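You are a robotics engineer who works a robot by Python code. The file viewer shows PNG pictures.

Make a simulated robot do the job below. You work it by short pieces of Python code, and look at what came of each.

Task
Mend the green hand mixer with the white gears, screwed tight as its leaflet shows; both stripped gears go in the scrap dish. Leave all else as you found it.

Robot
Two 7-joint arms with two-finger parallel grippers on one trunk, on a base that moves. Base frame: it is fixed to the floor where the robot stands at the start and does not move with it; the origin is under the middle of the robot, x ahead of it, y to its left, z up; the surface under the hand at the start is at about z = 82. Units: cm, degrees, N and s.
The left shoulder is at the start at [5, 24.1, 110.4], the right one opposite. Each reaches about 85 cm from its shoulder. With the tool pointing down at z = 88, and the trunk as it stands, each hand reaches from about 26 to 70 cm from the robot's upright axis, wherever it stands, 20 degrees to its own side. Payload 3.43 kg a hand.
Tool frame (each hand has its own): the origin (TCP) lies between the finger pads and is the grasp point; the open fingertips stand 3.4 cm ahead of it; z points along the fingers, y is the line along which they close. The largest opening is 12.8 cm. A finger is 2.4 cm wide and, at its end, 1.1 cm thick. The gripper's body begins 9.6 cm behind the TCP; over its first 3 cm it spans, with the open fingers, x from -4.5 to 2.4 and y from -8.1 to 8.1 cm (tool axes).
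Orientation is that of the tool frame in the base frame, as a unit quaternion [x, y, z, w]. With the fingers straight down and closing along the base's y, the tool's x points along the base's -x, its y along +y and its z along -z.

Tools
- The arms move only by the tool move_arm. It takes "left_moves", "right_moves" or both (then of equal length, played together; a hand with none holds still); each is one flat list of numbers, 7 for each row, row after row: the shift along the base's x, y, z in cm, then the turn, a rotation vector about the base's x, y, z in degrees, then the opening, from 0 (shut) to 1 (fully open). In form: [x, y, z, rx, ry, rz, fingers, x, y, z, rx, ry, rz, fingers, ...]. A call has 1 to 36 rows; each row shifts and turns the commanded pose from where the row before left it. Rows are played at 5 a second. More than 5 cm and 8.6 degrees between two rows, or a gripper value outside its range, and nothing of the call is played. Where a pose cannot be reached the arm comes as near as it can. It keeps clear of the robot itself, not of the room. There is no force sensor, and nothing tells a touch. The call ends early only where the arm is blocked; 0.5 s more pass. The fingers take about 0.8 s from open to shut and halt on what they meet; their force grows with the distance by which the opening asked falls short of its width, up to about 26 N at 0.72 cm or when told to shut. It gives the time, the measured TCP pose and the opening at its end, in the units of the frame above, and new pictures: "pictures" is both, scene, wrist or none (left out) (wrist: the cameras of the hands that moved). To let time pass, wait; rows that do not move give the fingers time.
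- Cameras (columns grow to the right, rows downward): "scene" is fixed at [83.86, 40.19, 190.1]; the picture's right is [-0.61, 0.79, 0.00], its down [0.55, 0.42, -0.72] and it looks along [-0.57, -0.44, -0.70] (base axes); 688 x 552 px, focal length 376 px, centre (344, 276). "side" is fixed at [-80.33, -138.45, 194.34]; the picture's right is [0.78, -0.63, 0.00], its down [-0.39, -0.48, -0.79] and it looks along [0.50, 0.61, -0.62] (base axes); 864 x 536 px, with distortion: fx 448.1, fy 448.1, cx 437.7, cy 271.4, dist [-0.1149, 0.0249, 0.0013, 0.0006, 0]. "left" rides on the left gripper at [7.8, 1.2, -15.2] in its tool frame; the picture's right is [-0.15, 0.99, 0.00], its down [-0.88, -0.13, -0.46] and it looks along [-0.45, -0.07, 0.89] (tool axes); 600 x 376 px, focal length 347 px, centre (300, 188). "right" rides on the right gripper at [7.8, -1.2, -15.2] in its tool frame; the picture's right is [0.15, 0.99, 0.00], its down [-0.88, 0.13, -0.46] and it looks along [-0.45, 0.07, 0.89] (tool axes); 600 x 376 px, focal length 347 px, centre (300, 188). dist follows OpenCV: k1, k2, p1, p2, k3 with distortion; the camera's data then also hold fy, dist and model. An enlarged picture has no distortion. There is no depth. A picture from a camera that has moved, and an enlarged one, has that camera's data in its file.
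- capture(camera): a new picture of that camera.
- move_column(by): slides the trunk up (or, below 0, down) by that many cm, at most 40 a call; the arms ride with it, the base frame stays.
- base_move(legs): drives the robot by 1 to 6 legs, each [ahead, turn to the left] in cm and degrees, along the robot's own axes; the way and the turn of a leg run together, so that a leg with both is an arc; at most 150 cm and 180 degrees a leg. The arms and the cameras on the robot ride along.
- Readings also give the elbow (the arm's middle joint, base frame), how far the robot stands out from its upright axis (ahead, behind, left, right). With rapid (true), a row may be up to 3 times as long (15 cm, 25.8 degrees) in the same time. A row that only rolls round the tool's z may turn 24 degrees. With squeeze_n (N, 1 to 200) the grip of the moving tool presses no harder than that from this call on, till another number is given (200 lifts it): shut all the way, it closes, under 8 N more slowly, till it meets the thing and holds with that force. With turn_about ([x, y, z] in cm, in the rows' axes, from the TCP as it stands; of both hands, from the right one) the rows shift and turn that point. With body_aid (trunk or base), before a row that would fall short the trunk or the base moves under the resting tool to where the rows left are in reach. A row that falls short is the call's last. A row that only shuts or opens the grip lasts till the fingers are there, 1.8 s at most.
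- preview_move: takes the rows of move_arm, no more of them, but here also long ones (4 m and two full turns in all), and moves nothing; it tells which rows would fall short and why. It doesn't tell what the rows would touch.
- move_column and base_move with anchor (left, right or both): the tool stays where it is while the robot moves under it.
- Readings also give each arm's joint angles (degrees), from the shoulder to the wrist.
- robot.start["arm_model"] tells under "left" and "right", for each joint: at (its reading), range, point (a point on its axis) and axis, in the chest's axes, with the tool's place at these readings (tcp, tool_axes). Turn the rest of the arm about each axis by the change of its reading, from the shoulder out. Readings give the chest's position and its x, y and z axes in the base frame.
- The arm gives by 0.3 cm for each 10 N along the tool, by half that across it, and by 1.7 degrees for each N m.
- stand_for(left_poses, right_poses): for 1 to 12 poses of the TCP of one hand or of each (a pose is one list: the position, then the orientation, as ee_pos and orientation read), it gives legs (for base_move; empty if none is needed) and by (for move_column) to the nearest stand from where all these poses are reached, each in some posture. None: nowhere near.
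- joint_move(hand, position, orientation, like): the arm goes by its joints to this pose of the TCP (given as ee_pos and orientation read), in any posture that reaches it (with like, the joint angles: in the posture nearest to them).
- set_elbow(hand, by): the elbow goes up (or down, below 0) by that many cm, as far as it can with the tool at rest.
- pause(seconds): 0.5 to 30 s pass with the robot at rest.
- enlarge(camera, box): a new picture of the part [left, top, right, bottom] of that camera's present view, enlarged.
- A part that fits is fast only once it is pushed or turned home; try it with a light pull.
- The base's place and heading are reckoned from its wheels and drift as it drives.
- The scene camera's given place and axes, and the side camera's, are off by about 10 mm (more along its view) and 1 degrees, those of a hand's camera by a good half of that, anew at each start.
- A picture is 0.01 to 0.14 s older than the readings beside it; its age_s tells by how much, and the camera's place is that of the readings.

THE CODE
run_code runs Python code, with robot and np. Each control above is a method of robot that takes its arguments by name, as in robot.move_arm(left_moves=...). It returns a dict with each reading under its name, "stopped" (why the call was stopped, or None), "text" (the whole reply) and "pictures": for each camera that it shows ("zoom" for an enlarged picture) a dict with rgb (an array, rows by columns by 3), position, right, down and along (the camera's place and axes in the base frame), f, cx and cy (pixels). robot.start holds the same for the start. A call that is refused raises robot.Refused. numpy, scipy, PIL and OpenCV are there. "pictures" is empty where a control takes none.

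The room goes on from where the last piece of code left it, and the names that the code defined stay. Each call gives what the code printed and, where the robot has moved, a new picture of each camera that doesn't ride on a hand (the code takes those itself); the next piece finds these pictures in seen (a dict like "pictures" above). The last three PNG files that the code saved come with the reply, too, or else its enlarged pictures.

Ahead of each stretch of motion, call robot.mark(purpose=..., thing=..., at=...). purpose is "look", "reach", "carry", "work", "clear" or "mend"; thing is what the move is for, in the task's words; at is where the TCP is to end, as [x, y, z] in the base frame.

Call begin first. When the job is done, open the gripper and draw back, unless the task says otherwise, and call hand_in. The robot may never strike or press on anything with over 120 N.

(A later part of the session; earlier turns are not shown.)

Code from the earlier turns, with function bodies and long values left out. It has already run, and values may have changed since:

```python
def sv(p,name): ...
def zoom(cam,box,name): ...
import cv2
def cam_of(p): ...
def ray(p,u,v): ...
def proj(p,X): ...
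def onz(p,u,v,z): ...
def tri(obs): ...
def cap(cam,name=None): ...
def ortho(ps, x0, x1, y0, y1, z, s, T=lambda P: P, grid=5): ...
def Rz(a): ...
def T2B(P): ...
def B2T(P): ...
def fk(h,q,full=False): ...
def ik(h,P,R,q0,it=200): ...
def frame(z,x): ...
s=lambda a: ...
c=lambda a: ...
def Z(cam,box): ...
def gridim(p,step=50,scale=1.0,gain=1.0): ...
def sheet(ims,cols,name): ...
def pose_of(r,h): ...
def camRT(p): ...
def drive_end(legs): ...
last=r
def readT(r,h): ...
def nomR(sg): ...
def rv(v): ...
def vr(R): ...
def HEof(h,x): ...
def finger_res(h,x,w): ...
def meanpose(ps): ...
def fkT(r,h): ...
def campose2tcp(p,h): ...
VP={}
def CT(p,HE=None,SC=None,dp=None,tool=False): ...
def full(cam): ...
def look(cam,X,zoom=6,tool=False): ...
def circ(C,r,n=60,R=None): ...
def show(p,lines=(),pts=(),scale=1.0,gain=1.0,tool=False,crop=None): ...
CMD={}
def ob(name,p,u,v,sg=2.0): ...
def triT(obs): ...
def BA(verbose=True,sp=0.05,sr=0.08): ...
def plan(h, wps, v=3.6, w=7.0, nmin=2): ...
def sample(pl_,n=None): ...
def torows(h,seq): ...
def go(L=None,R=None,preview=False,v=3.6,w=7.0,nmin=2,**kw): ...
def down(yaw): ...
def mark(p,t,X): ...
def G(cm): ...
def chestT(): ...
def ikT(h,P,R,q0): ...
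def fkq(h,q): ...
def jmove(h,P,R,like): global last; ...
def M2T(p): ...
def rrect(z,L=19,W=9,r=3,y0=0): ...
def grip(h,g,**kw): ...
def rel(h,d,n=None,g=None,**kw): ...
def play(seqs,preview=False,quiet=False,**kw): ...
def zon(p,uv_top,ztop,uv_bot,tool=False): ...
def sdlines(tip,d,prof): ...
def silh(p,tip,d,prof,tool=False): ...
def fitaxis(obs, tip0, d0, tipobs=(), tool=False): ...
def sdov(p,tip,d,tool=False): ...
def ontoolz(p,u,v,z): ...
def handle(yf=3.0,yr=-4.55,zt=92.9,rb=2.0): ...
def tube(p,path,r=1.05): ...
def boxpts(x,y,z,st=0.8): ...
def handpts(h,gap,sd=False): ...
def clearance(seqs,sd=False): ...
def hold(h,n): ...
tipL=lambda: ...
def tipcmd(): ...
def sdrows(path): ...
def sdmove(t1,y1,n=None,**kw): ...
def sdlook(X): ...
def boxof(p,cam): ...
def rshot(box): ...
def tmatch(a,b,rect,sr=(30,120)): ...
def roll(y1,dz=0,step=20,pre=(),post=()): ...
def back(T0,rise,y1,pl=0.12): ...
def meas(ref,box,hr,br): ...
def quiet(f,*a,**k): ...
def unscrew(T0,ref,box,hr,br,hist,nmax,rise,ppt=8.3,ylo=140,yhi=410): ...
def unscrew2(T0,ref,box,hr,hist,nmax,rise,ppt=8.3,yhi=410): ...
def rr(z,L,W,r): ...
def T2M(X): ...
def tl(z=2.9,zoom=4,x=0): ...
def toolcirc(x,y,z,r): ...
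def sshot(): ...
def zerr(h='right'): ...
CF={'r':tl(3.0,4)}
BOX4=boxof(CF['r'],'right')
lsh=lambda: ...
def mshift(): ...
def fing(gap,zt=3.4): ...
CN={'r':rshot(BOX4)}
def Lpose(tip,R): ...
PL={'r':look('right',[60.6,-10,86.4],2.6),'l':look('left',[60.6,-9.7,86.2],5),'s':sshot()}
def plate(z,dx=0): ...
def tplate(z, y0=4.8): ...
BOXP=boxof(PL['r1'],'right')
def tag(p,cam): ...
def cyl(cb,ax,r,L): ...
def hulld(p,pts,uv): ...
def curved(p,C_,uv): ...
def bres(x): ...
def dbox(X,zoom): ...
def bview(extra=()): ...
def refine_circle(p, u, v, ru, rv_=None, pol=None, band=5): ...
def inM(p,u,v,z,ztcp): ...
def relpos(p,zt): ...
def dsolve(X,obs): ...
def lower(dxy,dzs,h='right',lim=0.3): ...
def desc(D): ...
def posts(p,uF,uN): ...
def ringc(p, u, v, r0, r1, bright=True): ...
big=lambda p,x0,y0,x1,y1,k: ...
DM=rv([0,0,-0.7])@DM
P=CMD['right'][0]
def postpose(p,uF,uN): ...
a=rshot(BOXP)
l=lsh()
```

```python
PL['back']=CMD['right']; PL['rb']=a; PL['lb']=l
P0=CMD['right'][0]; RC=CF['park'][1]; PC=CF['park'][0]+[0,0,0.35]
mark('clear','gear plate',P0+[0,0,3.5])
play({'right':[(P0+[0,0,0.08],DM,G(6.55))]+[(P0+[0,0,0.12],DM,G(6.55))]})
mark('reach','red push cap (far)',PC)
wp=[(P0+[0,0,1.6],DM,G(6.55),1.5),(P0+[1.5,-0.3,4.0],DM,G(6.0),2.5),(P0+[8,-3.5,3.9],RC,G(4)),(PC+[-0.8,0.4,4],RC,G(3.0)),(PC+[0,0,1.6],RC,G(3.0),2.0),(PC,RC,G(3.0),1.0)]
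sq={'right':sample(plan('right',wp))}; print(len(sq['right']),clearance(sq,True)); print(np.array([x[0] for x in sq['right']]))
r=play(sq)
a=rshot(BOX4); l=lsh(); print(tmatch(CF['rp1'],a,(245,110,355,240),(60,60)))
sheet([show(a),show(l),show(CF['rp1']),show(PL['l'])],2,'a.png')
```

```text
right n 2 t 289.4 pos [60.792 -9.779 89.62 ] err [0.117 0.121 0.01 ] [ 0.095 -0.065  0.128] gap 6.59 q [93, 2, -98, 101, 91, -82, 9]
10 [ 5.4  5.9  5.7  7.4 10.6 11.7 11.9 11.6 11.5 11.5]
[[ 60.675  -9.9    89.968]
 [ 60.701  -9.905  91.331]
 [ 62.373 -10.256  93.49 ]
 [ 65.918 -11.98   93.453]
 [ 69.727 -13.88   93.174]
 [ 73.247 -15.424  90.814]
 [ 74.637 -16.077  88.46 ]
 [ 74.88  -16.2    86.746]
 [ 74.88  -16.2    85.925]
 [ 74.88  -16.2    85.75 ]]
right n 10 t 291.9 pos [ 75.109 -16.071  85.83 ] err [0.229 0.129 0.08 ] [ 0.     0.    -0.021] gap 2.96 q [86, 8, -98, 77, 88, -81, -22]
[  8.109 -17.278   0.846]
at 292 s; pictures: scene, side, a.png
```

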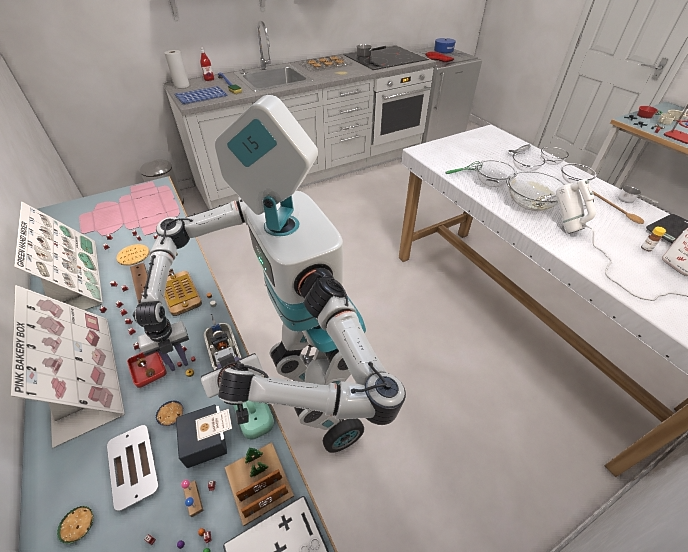

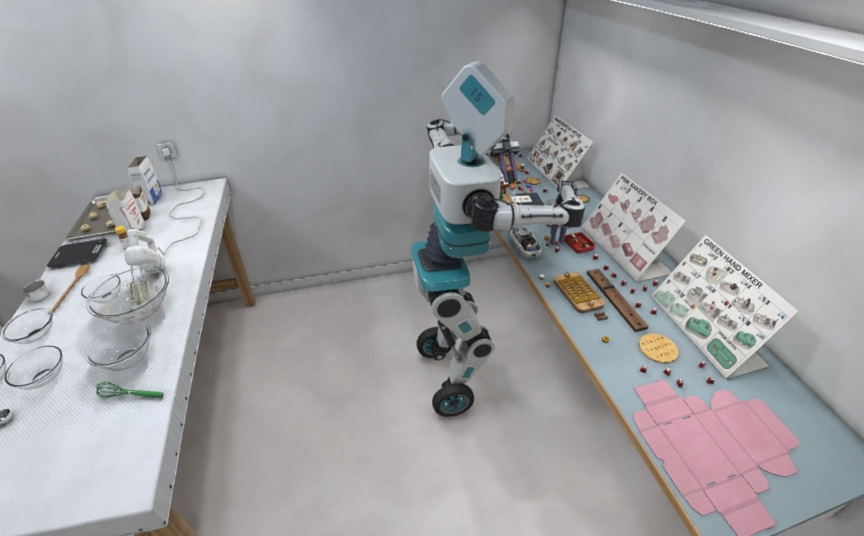

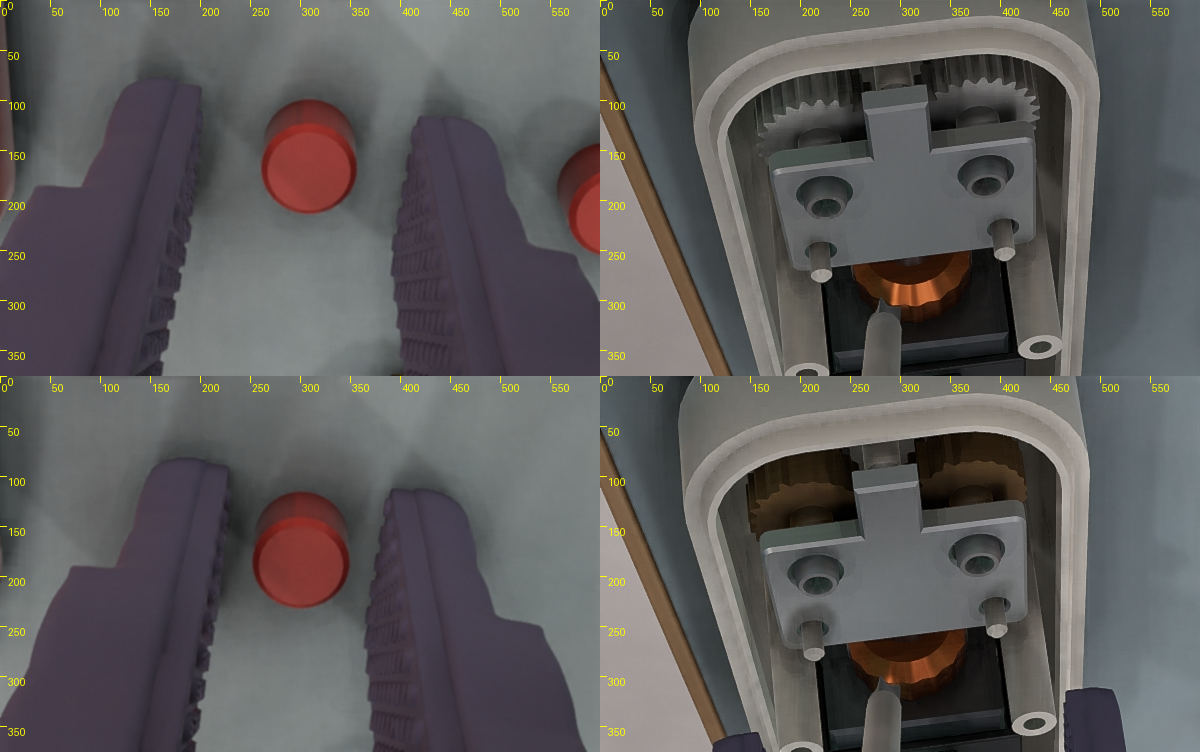

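```python
P=CMD['right'][0]
play({'right':[(P+[-0.1,-0.04,0],RC,G(2.2)),(P+[-0.1,-0.04,0],RC,G(1.8))]},quiet=True)
r=grip('right',0); zt=readT(last,'right')[0][2]
a=rshot(BOX4); CF['g']=a; CF['zb']=zt-82.0; print('cap bottom in tool z',CF['zb'])
MY=-2.94; MC=np.array([62.92,-11.27,0])-np.array([2.19,3.55,0])@Rz(MY).T; print(MC)
P0=CMD['right'][0]; RC2=down(-90+MY)
PT=M2T([2.19,3.55+0.33,87.27+CF['zb']+0.4])-[0.1,0.07,0.03]
mark('carry','red push cap (far)',PT-[0,0,1.2])
wp=[(P0+[0,0,2.0],RC,0,2.0),(P0+[-3.5,1.5,7.0],RC2,0),(PT+[2.2,-0.4,2.2],RC2,0),(PT+[0,0,1.1],RC2,0,1.5),(PT,RC2,0,0.8)]
sq={'right':sample(plan('right',wp))}; print(len(sq['right']),clearance(sq,True)); print(np.array([x[0] for x in sq['right']]))
r=play(sq)
b=rshot(BOX4); l=lsh()
sheet([show(a),show(b),show(CF['r3']),show(l),show(CF['r2']),show(CF['r0'])],2,'a.png')
```

```text
right n 1 t 293.4 pos [ 74.904 -16.174  85.9  ] err [0.124 0.066 0.15 ] [ 0.032 -0.159 -0.021] gap 1.29 q [86, 8, -98, 77, 88, -80, -21]
cap bottom in tool z 3.90000000000002
[ 60.551 -14.703   0.   ]
9 [11.5 11.9 11.8 10.5  7.3  6.4  6.3  6.3  6.3]
[[ 74.78  -16.24   86.242]
 [ 74.756 -16.23   88.024]
 [ 72.67  -15.357  91.695]
 [ 69.495 -13.769  93.207]
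 [ 65.705 -11.652  93.714]
 [ 63.575 -11.128  93.352]
 [ 62.837 -11.01   92.443]
 [ 62.837 -11.01   91.776]
 [ 62.837 -11.01   91.54 ]]
right n 9 t 295.5 pos [ 62.926 -10.95   91.44 ] err [ 0.089  0.061 -0.1  ] [ 0.095 -0.065  0.383] gap 1.29 q [93, 5, -95, 99, 92, -85, 4]
at 296 s; pictures: scene, side, a.png
```

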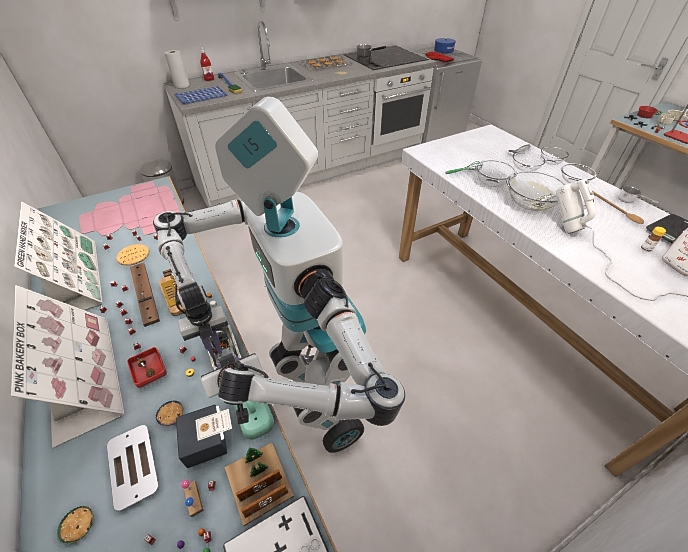

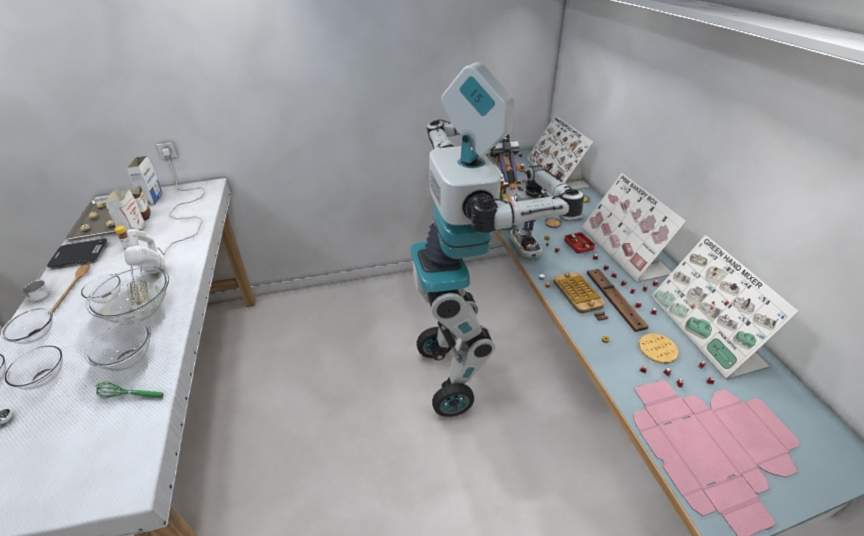

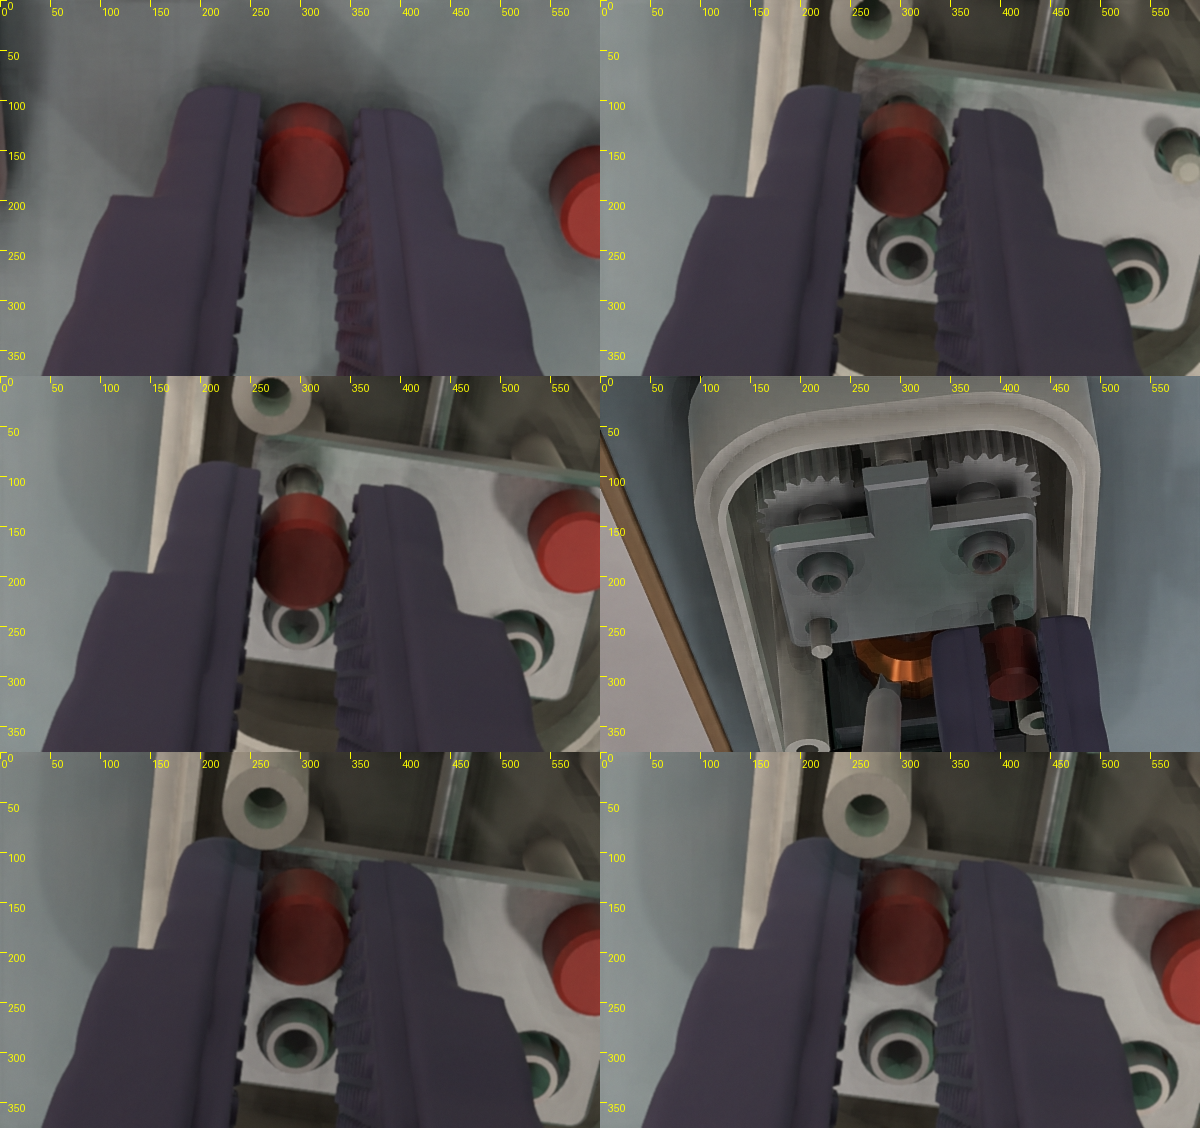

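```python
def redmask(p,rect):
    x0,y0,x1,y1=rect; im=p['rgb'].astype(float); m=(im[...,0]>1.45*im[...,1])&(im[...,0]>1.45*im[...,2])&(im[...,0]>35); o=np.zeros_like(m); o[y0:y1,x0:x1]=m[y0:y1,x0:x1]; return o
def capfit(p,zb,rect=(240,80,370,250),r=0.665,H=1.15,tool=True,X0=(0.3,0)):
    m=redmask(p,rect); cm=CT(p,tool=tool); ys,xs=np.nonzero(m); best=None
    from scipy.optimize import minimize
    cs,_=cv2.findContours(m.astype(np.uint8),cv2.RETR_EXTERNAL,cv2.CHAIN_APPROX_NONE); c_=max(cs,key=len)[:,0,:].astype(float)+0.5
    sg=-1 if tool else 1
    def sil(q):
        pts=np.vstack([circ([q[0],q[1],zb],q[2]),circ([q[0],q[1],zb+sg*(H-0.1)],q[2]),circ([q[0],q[1],zb+sg*H],q[2]-0.1)]); return cv2.convexHull(proj(cm,pts).astype(np.float32))
    f=lambda q:(lambda h:np.mean([min(cv2.pointPolygonTest(h,(float(u),float(v)),True)**2,9) for u,v in c_[::3]]))(sil(q))
    o=min((minimize(f,[X0[0]+dx,X0[1]+dy,r],method='Nelder-Mead',options=dict(initial_simplex=np.array([X0[0]+dx,X0[1]+dy,r])+np.vstack([[0,0,0],np.eye(3)*0.04]))) for dx in(-.1,0,.1) for dy in (-.06,0.06)),key=lambda o:o.fun)
    return o.x,o.fun
print('ref cap',capfit(CF['r0'],3.5)); print('now cap',capfit(b,3.9), capfit(a,3.9))
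for nm,p,zt,uF in [('r0',CF['r0'],90.0,(266.5,61)),('r2',CF['r2'],None,(265,54)),('r3',CF['r3'],None,(271,20)),('now',b,91.44,(271,19))]:
    zt=zt or VP[('right',p['stop'])][0][2]; c_,ax=ringc(p,*uF,14,26,bright=False); print(nm,VP[('right',p['stop'])][0],c_,ax,ontoolz(p,*c_,zt-88.77))
print('peg N',ontoolz(b,589,171,91.44-87.27))
z=look('left',M2T([2.19,3.55,87.6]),12)
sheet([show(z,gain=1.6),show(b,gain=1.5)],2,'a.png')
```

```text
ref cap (array([ 0.225, -0.014,  0.665]), np.float64(3.9659516437624496))
now cap (array([ 0.293, -0.023,  0.664]), np.float64(3.9684382891119467)) (array([ 0.292, -0.014,  0.665]), np.float64(2.91272781187094))
r0 [ 62.666 -10.861  89.961] [266.471  63.251] (42.19292449951172, 44.034889221191406) [ 2.268 -0.705  1.23 ]
r2 [ 62.639 -10.897  90.491] [264.708  55.757] (41.39387512207031, 42.77755355834961) [ 2.215 -0.736  1.721]
r3 [ 62.79  -10.969  92.292] [271.079  20.555] (38.181182861328125, 39.100406646728516) [ 2.196 -0.704  3.522]
now [ 62.957 -10.859  91.44 ] [270.885  18.941] (40.29193115234375, 40.584720611572266) [ 2.443 -0.713  2.67 ]
peg N [0.417 4.325 4.17 ]
at 296 s; pictures: a.png
```

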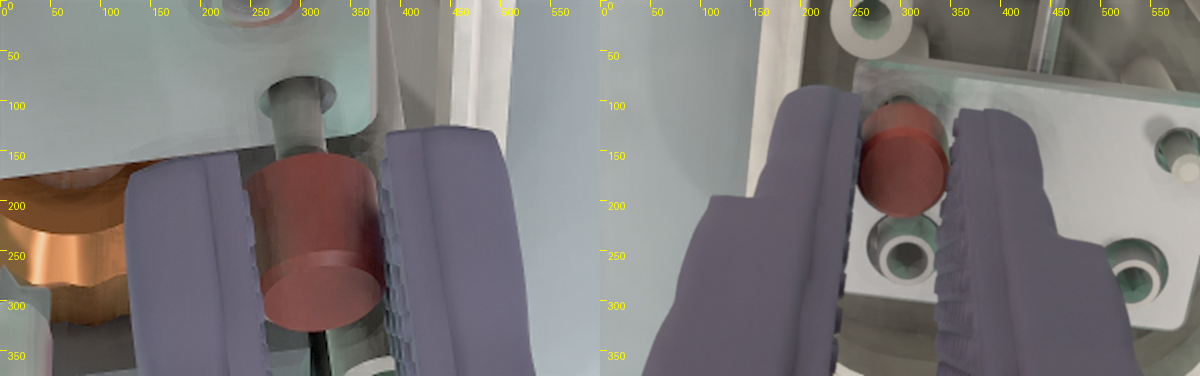

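```python
mark('work','red push cap (far)',CMD['right'][0]-[0,0,1.4])
P=CMD['right'][0]
play({'right':[(P+[-0.02,-0.11,-0.1],RC2,0),(P+[-0.02,-0.11,-0.2],RC2,0)]})
def capchk(uF=(270,22)):
    b=rshot(BOX4); zt=np.mean([readT(last,'right')[0][2],fkT(last,'right')[0][2]]); c_,ax=ringc(b,*uF,14,27,bright=False); X=ontoolz(b,*c_,zt-88.77); q=capfit(b,3.9)[0]
    print('z',zt,'post',c_,X,'cap',q,'post-cap minus ref',X[:2]-q[:2]-[2.043,-0.691]); return b
b=capchk()
z=look('left',M2T([2.19,3.55,87.6]),12)
sheet([show(z,gain=1.6),show(b,gain=1.5)],2,'a.png')
```

```text
right n 2 t 296.1 pos [ 63.051 -10.861  91.43 ] err [0.234 0.259 0.09 ] [ 0.095 -0.065  0.383] gap 1.29 q [93, 5, -95, 99, 92, -84, 5]
z 91.50126797172916 post [270.525  28.361] [ 2.301 -0.702  2.731] cap [ 0.299 -0.019  0.658] post-cap minus ref [-0.041  0.008]
at 296 s; pictures: scene, side, a.png
```

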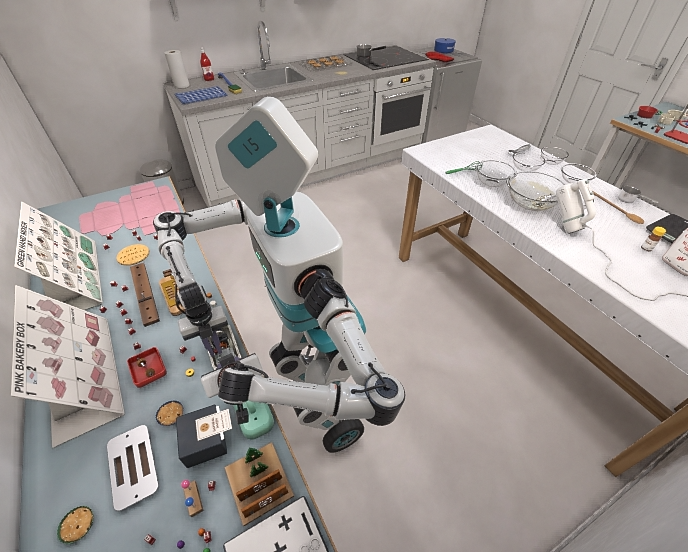

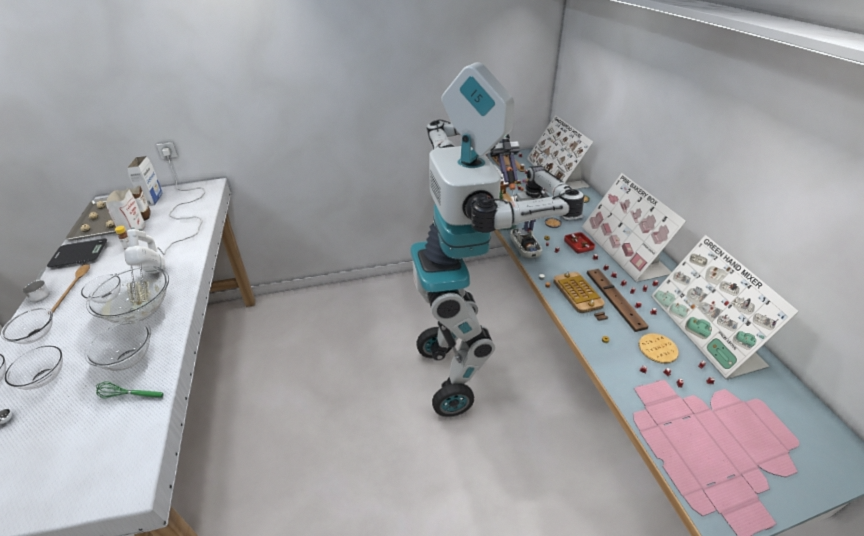

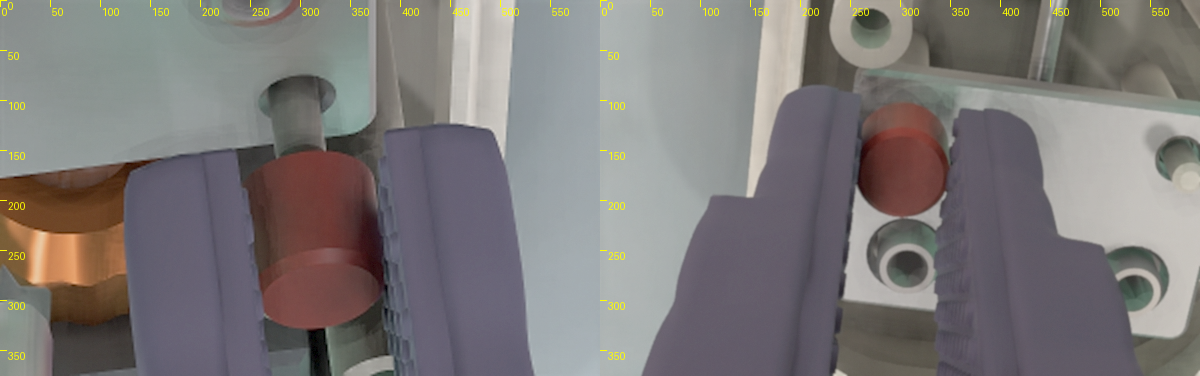

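```python
ok=lower((0,0),[0.45,0.35],lim=0.33)
b=capchk((268,42))
z=look('left',M2T([2.19,3.55,87.6]),12)
sheet([show(z,gain=1.6),show(b,gain=1.5)],2,'a.png')
```

```text
z 90.89 zerr 0.14
z 90.54 zerr -0.03
z 90.51227910404663 post [264.382  46.13 ] [ 2.332 -0.755  1.742] cap [ 0.3   -0.033  0.663] post-cap minus ref [-0.011 -0.032]
at 298 s; pictures: scene, side, a.png
```

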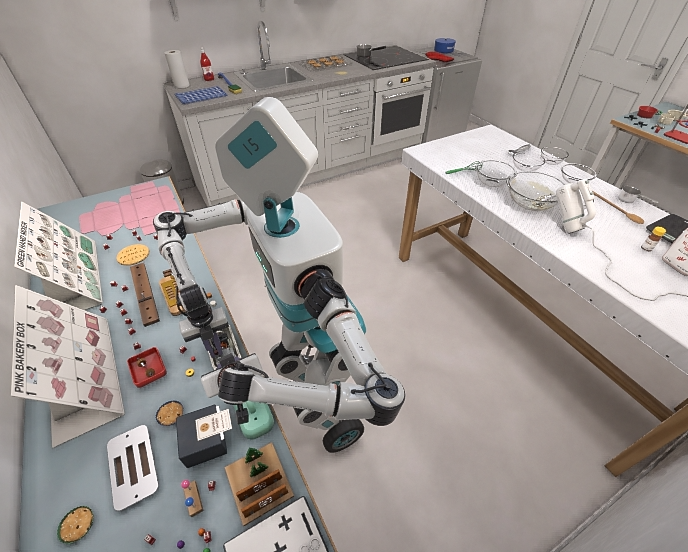

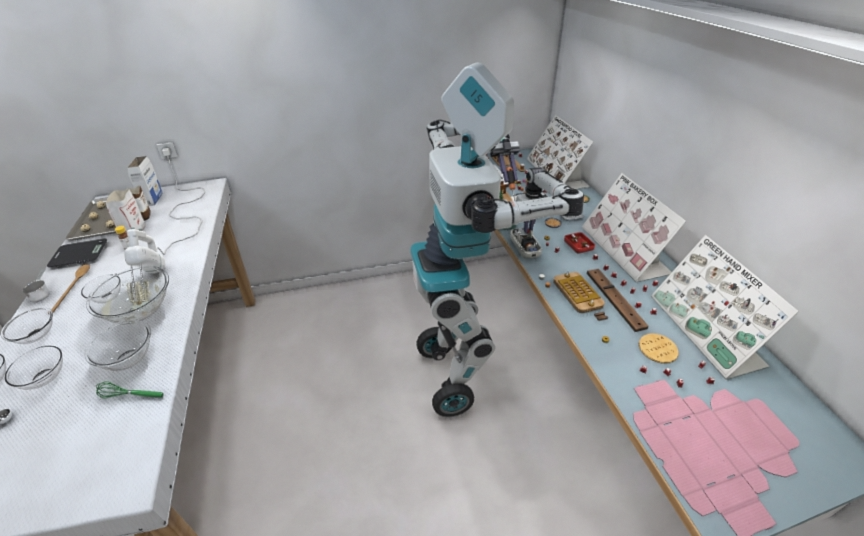

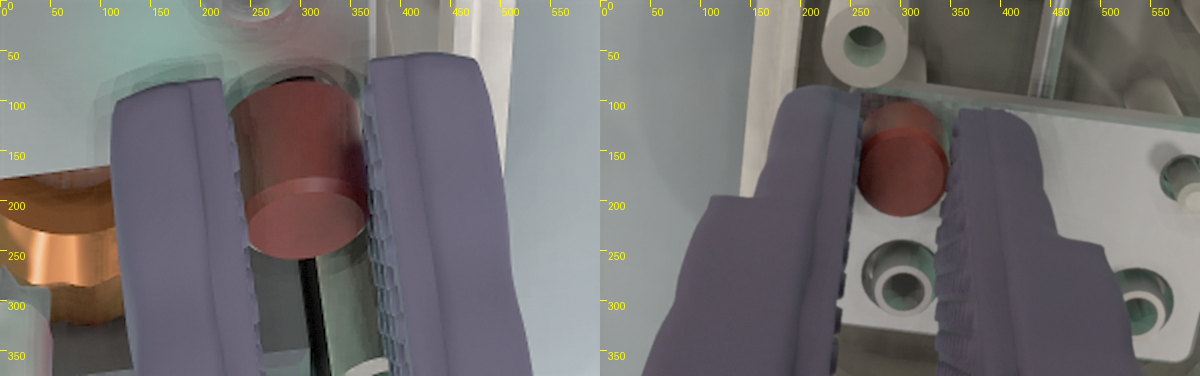

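```python
ok=lower((0,0),[0.4,0.35],lim=0.45)
b=capchk((265,52))
z=look('left',M2T([2.19,3.55,87.6]),12)
sheet([show(z,gain=1.6),show(b,gain=1.5)],2,'a.png')
```

```text
z 90.14 zerr 0.20
z 89.79 zerr 0.50
z 90.29489519199751 post [265.652  49.263] [ 2.356 -0.735  1.525] cap [ 0.3   -0.028  0.662] post-cap minus ref [ 0.013 -0.016]
at 299 s; pictures: scene, side, a.png
```

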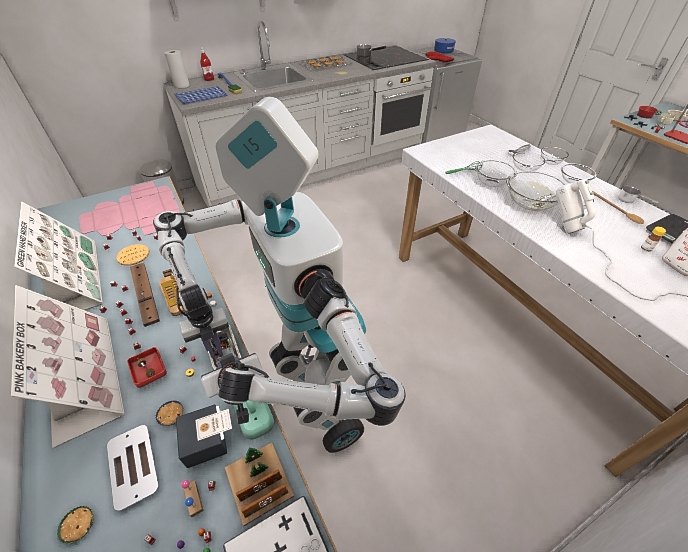

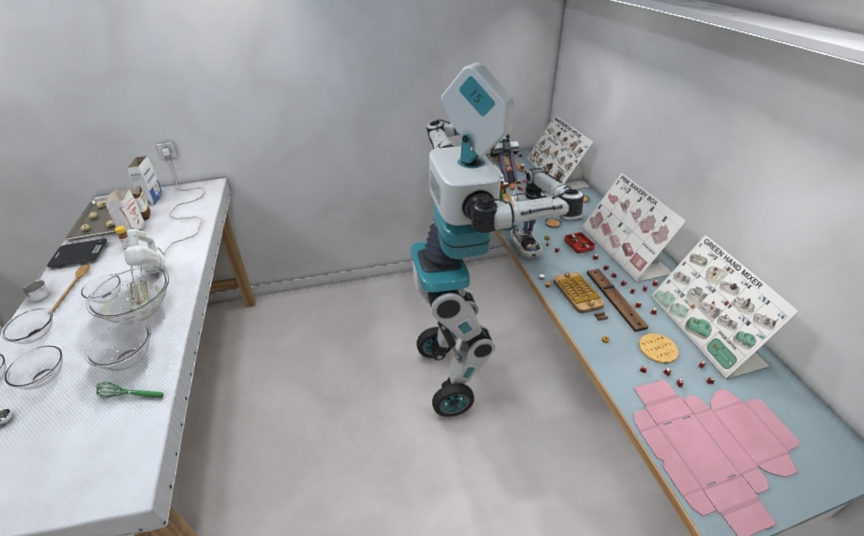

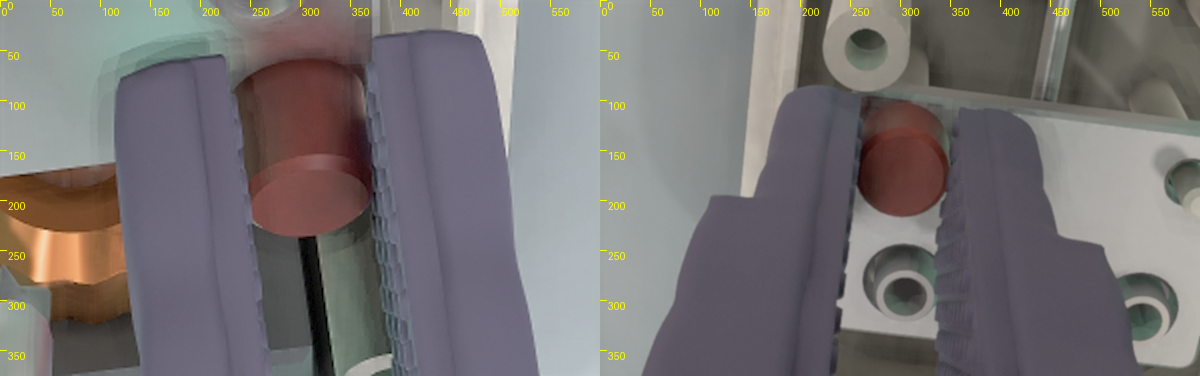

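```python
z0=z; b0=b; BZ=boxof(z,'left')
ok=lower((0,0),[0.3],lim=0.9)
b=capchk((265,52))
z=tag(Z('left',BZ),'left')
print('cap',tmatch(z0,z,(250,140,368,245),(20,20)),'plate edge',tmatch(z0,z,(0,150,100,300),(20,20)),'finger',tmatch(z0,z,(380,15,520,120),(20,14)),'in hand',tmatch(b0,b,(260,110,345,220),(10,10)))
sheet([show(z,gain=1.6),show(b,gain=1.5)],2,'a.png')
```

```text
z 89.49 zerr 0.80
z 90.2936431106908 post [265.631  49.177] [ 2.358 -0.736  1.524] cap [ 0.301 -0.028  0.663] post-cap minus ref [ 0.014 -0.016]
cap [ 2.707 -0.685  0.994] plate edge [ 2.527 -0.554  0.996] finger [ 3.003 -0.888  0.998] in hand [-0.004  0.043  0.999]
at 299 s; pictures: scene, side, a.png
```

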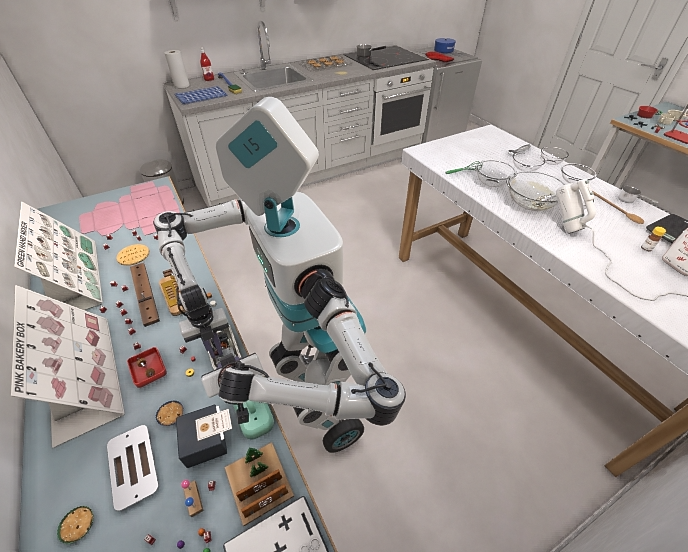

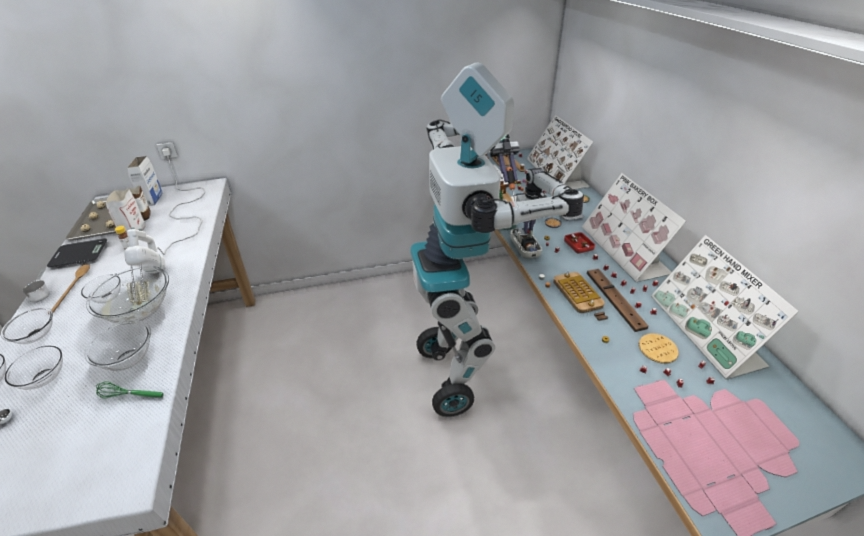

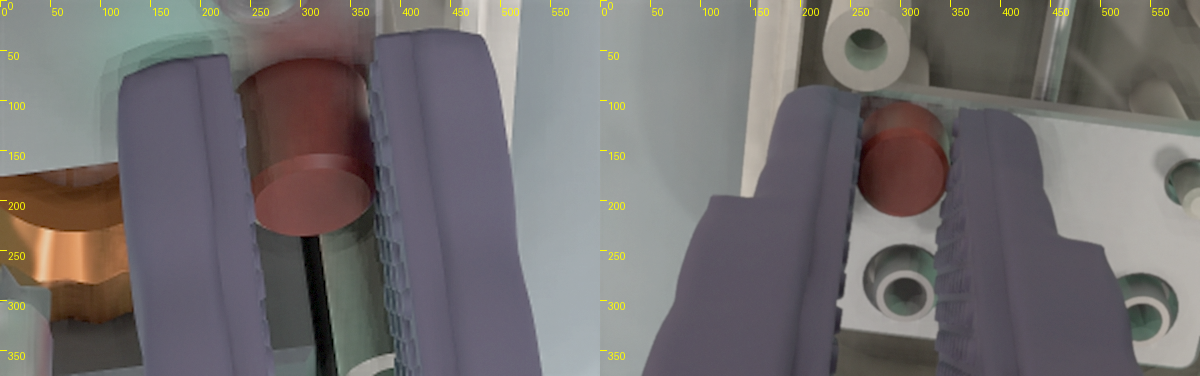

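```python
P0=CMD['right'][0]; CF['back']=(P0+[0,0,0.75],RC2)
mark('clear','red push cap (far)',P0+[0,0,4])
play({'right':[(P0+[0,0,0.4],RC2,0),(P0+[0,0,0.7],RC2,0),(P0+[0,0,0.7],RC2,G(2.2))]},quiet=True)
P0=CMD['right'][0]; RC=CN['park'][1]; PC=CN['park'][0]+[-0.1,-0.04,0.35]
mark('reach','red push cap (near)',PC)
wp=[(P0+[0,0,1.5],RC2,G(2.2),1.5),(P0+[1.5,-0.3,3.0],RC2,G(2.4),2.5),(PC+[-1.2,1.2,5.8],RC,G(3.0)),(PC+[0,0,1.6],RC,G(3.0),2.0),(PC,RC,G(3.0),1.0)]
sq={'right':sample(plan('right',wp))}; print(len(sq['right']),clearance(sq,True)); print(np.array([x[0] for x in sq['right']]))
r=play(sq)
a=rshot(BOX4); l=lsh(); print(capfit(a,zerr()+CMD['right'][0][2]-82.0), tmatch(PL['lb'],l,(90,15,490,75),(30,14)))
sheet([show(a),show(l)],2,'a.png')
```

```text
8 [ 6.4  6.5  7.8 10.3  9.8  9.3  9.   9. ]
[[ 62.817 -11.12   90.664]
 [ 62.979 -11.147  92.164]
 [ 65.767 -12.262  92.96 ]
 [ 69.145 -15.101  91.458]
 [ 70.046 -15.995  89.025]
 [ 70.28  -16.24   86.937]
 [ 70.28  -16.24   85.98 ]
 [ 70.28  -16.24   85.75 ]]
right n 8 t 302.4 pos [ 70.341 -15.991  85.95 ] err [0.061 0.249 0.2  ] [-0.032  0.159 -0.179] gap 2.97 q [88, 11, -99, 89, 88, -80, -12]
(array([ 0.137, -0.222,  0.662]), np.float64(1.7125532563129253)) [-0.143 -1.509  0.98 ]
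at 302 s; pictures: scene, side, a.png
```

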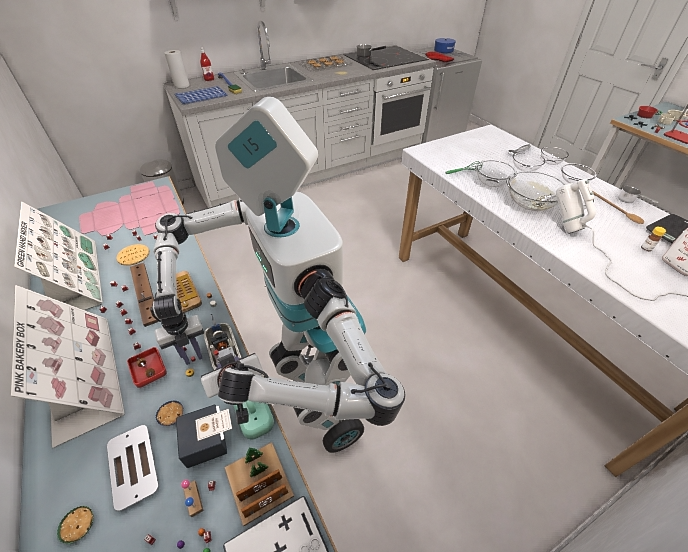

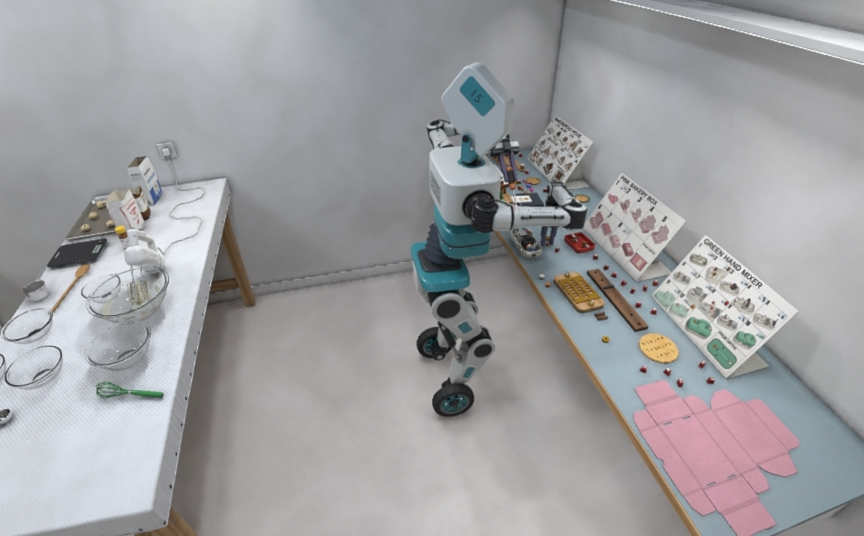

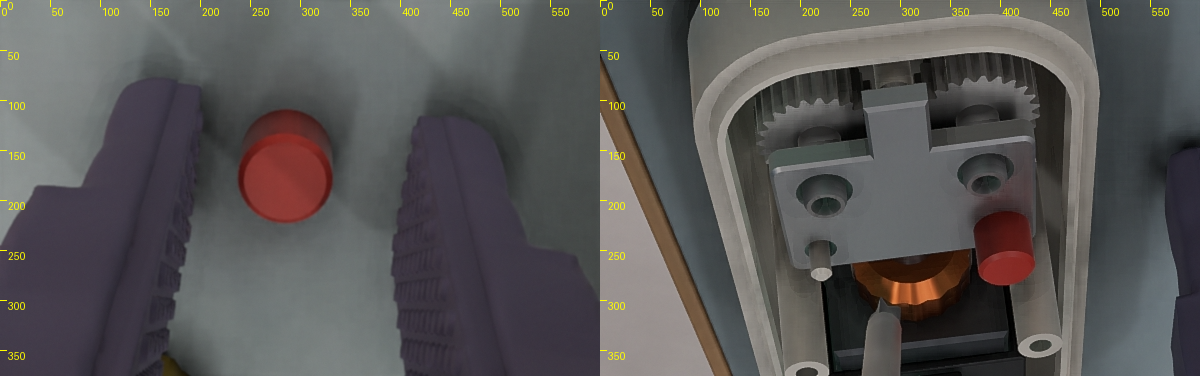

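```python
P=CMD['right'][0]+[0.2,0.13,-0.03]
play({'right':[(P,RC,G(2.3)),(P,RC,G(1.8))]},quiet=True)
r=grip('right',0); zt=zerr()+CMD['right'][0][2]
a=rshot(BOX4); CN['g']=a; CN['zb']=zt-82.0; q=capfit(a,CN['zb'])[0]; print('cap bottom in tool z',CN['zb'],q)
P0=CMD['right'][0]
PT=np.array([*(CF['back'][0][:2]+[0.03,0.03]),0])+np.array([-4.38,q[0]-0.3,0])@Rz(MY).T+[0,0,87.27+CN['zb']+0.33]
mark('carry','red push cap (near)',PT-[0,0,1.2])
wp=[(P0+[0,0,2.0],RC,0,2.0),(P0+[-2.0,2.0,7.0],RC2,0),(PT+[2.6,-0.2,2.2],RC2,0),(PT+[0,0,1.1],RC2,0,1.5),(PT,RC2,0,0.8)]
sq={'right':sample(plan('right',wp))}; print(len(sq['right']),clearance(sq,True)); print(np.array([x[0] for x in sq['right']]))
r=play(sq)
b=rshot(BOX4); z=look('left',M2T([-2.19,3.55,87.6]),12)
sheet([show(b,gain=1.4),show(z,gain=1.5),show(CN['r0'],gain=1.4),show(CN['r2'],gain=1.4)],2,'a.png')
```

```text
right n 1 t 303.9 pos [ 70.601 -15.886  85.92 ] err [0.121 0.224 0.2  ] [-0.032  0.159 -0.179] gap 1.29 q [88, 11, -99, 88, 88, -80, -12]
cap bottom in tool z 3.9692549214839232 [ 0.279 -0.015  0.663]
9 [ 9.   9.6 10.3  8.3  6.6  6.5  6.5  6.5  6.5]
[[ 70.48  -16.11   86.211]
 [ 70.45  -16.074  88.15 ]
 [ 68.984 -14.523  92.244]
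 [ 65.797 -12.706  93.351]
 [ 61.552 -11.171  93.759]
 [ 59.311 -10.942  93.377]
 [ 58.472 -10.887  92.516]
 [ 58.472 -10.887  91.823]
 [ 58.472 -10.887  91.569]]
right n 9 t 306.0 pos [ 58.664 -10.753  91.5  ] err [ 0.193  0.134 -0.069] [-0.189  0.13   0.225] gap 1.29 q [94, 4, -96, 106, 93, -84, 13]
at 306 s; pictures: scene, side, a.png
```

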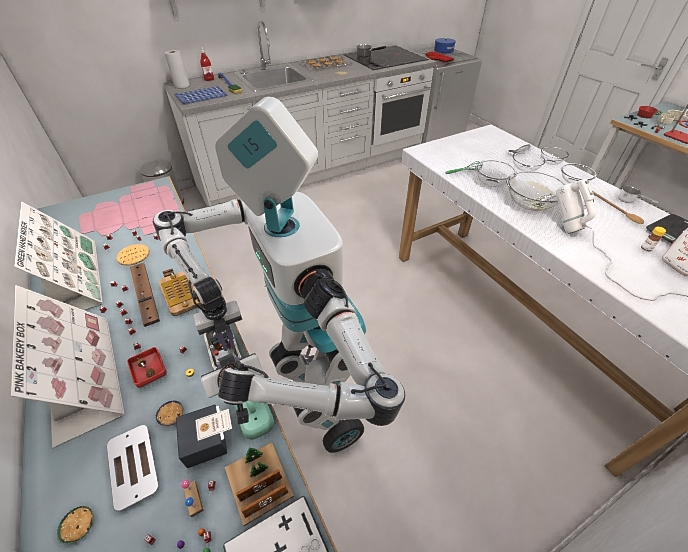

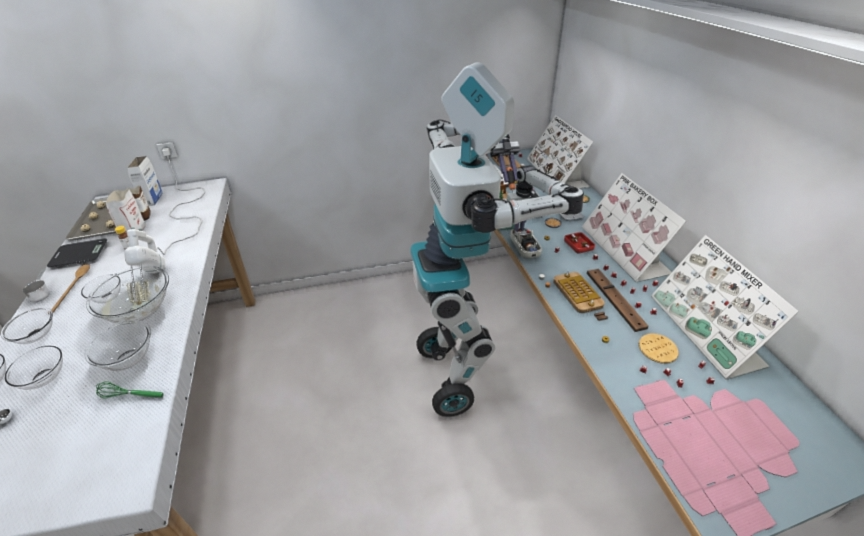

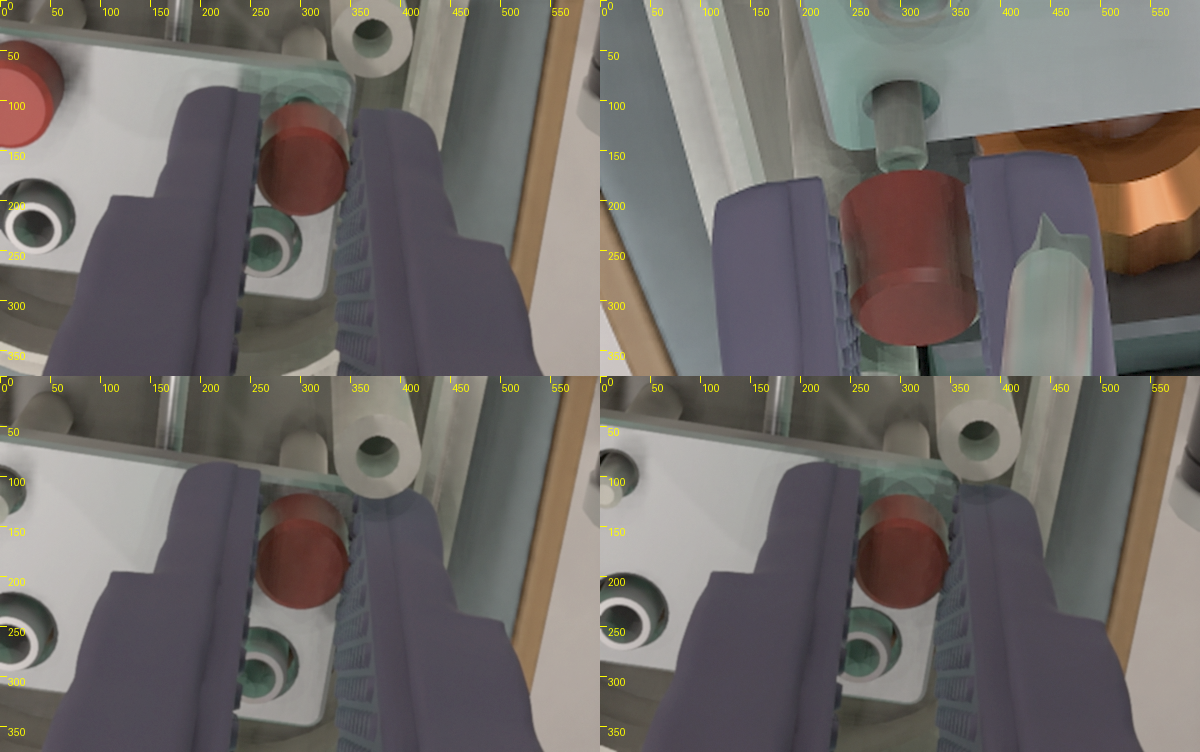

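```python
zt0=VP[('right',CN['r0']['stop'])][0][2]; print(zt0)
c0,ax=ringc(CN['r0'],378,78,14,27,bright=False); X0=ontoolz(CN['r0'],*c0,zt0-88.77); q0=capfit(CN['r0'],zt0-86.5)[0]; print(c0,ax,X0,q0,X0[:2]-q0[:2]); REFN=X0[:2]-q0[:2]
def capchkN(uF,b=None):
    b=b or rshot(BOX4); zt=np.mean([readT(last,'right')[0][2],fkT(last,'right')[0][2]]); c_,ax=ringc(b,*uF,14,27,bright=False); X=ontoolz(b,*c_,zt-88.77); q=capfit(b,3.92)[0]
    print('z',zt,'post',c_,ax,X,'cap',q,'post-cap',X[:2]-q[:2],'minus ref',X[:2]-q[:2]-REFN); return b
capchkN((372,39),b)
print(capfit(z,91.55-3.93,rect=(225,150,390,360),tool=False,X0=M2T([-2.19,3.55,0])[:2]), onz(CT(z),302,161,87.27))
```

```text
90.01339920476033
[377.272  80.458] (41.56599807739258, 43.16626739501953) [2.237 0.685 1.243] [ 0.206 -0.02   0.652] [2.031 0.705]
z 91.63505545607507 post [371.905  38.195] (38.90504455566406, 40.04507064819336) [2.321 0.664 2.865] cap [0.247 0.015 0.603] post-cap [2.074 0.649] minus ref [ 0.043 -0.055]
(array([ 58.585, -11.44 ,   0.708]), np.float64(5.754900614530786)) [ 58.585 -11.079  87.27 ]
at 306 s; pictures: none, as the robot has not moved
```

```python
mark('work','red push cap (near)',CMD['right'][0]-[0,0,1.3])
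BZ=boxof(z,'left')
ok=lower((0.01,0),[0.6,0.35],lim=0.3)
z1=tag(Z('left',BZ),'left')
if ok:
    lower((0,0),[1.0],lim=1.0)
b=rshot(BOX4); z2=tag(Z('left',BZ),'left')
sheet([show(z1,gain=1.5),show(z2,gain=1.5),show(b,gain=1.4)],2,'a.png')
```

```text
z 90.97 zerr 0.12
z 90.62 zerr 0.16
z 89.62 zerr 0.92
at 309 s; pictures: scene, side, a.png
```

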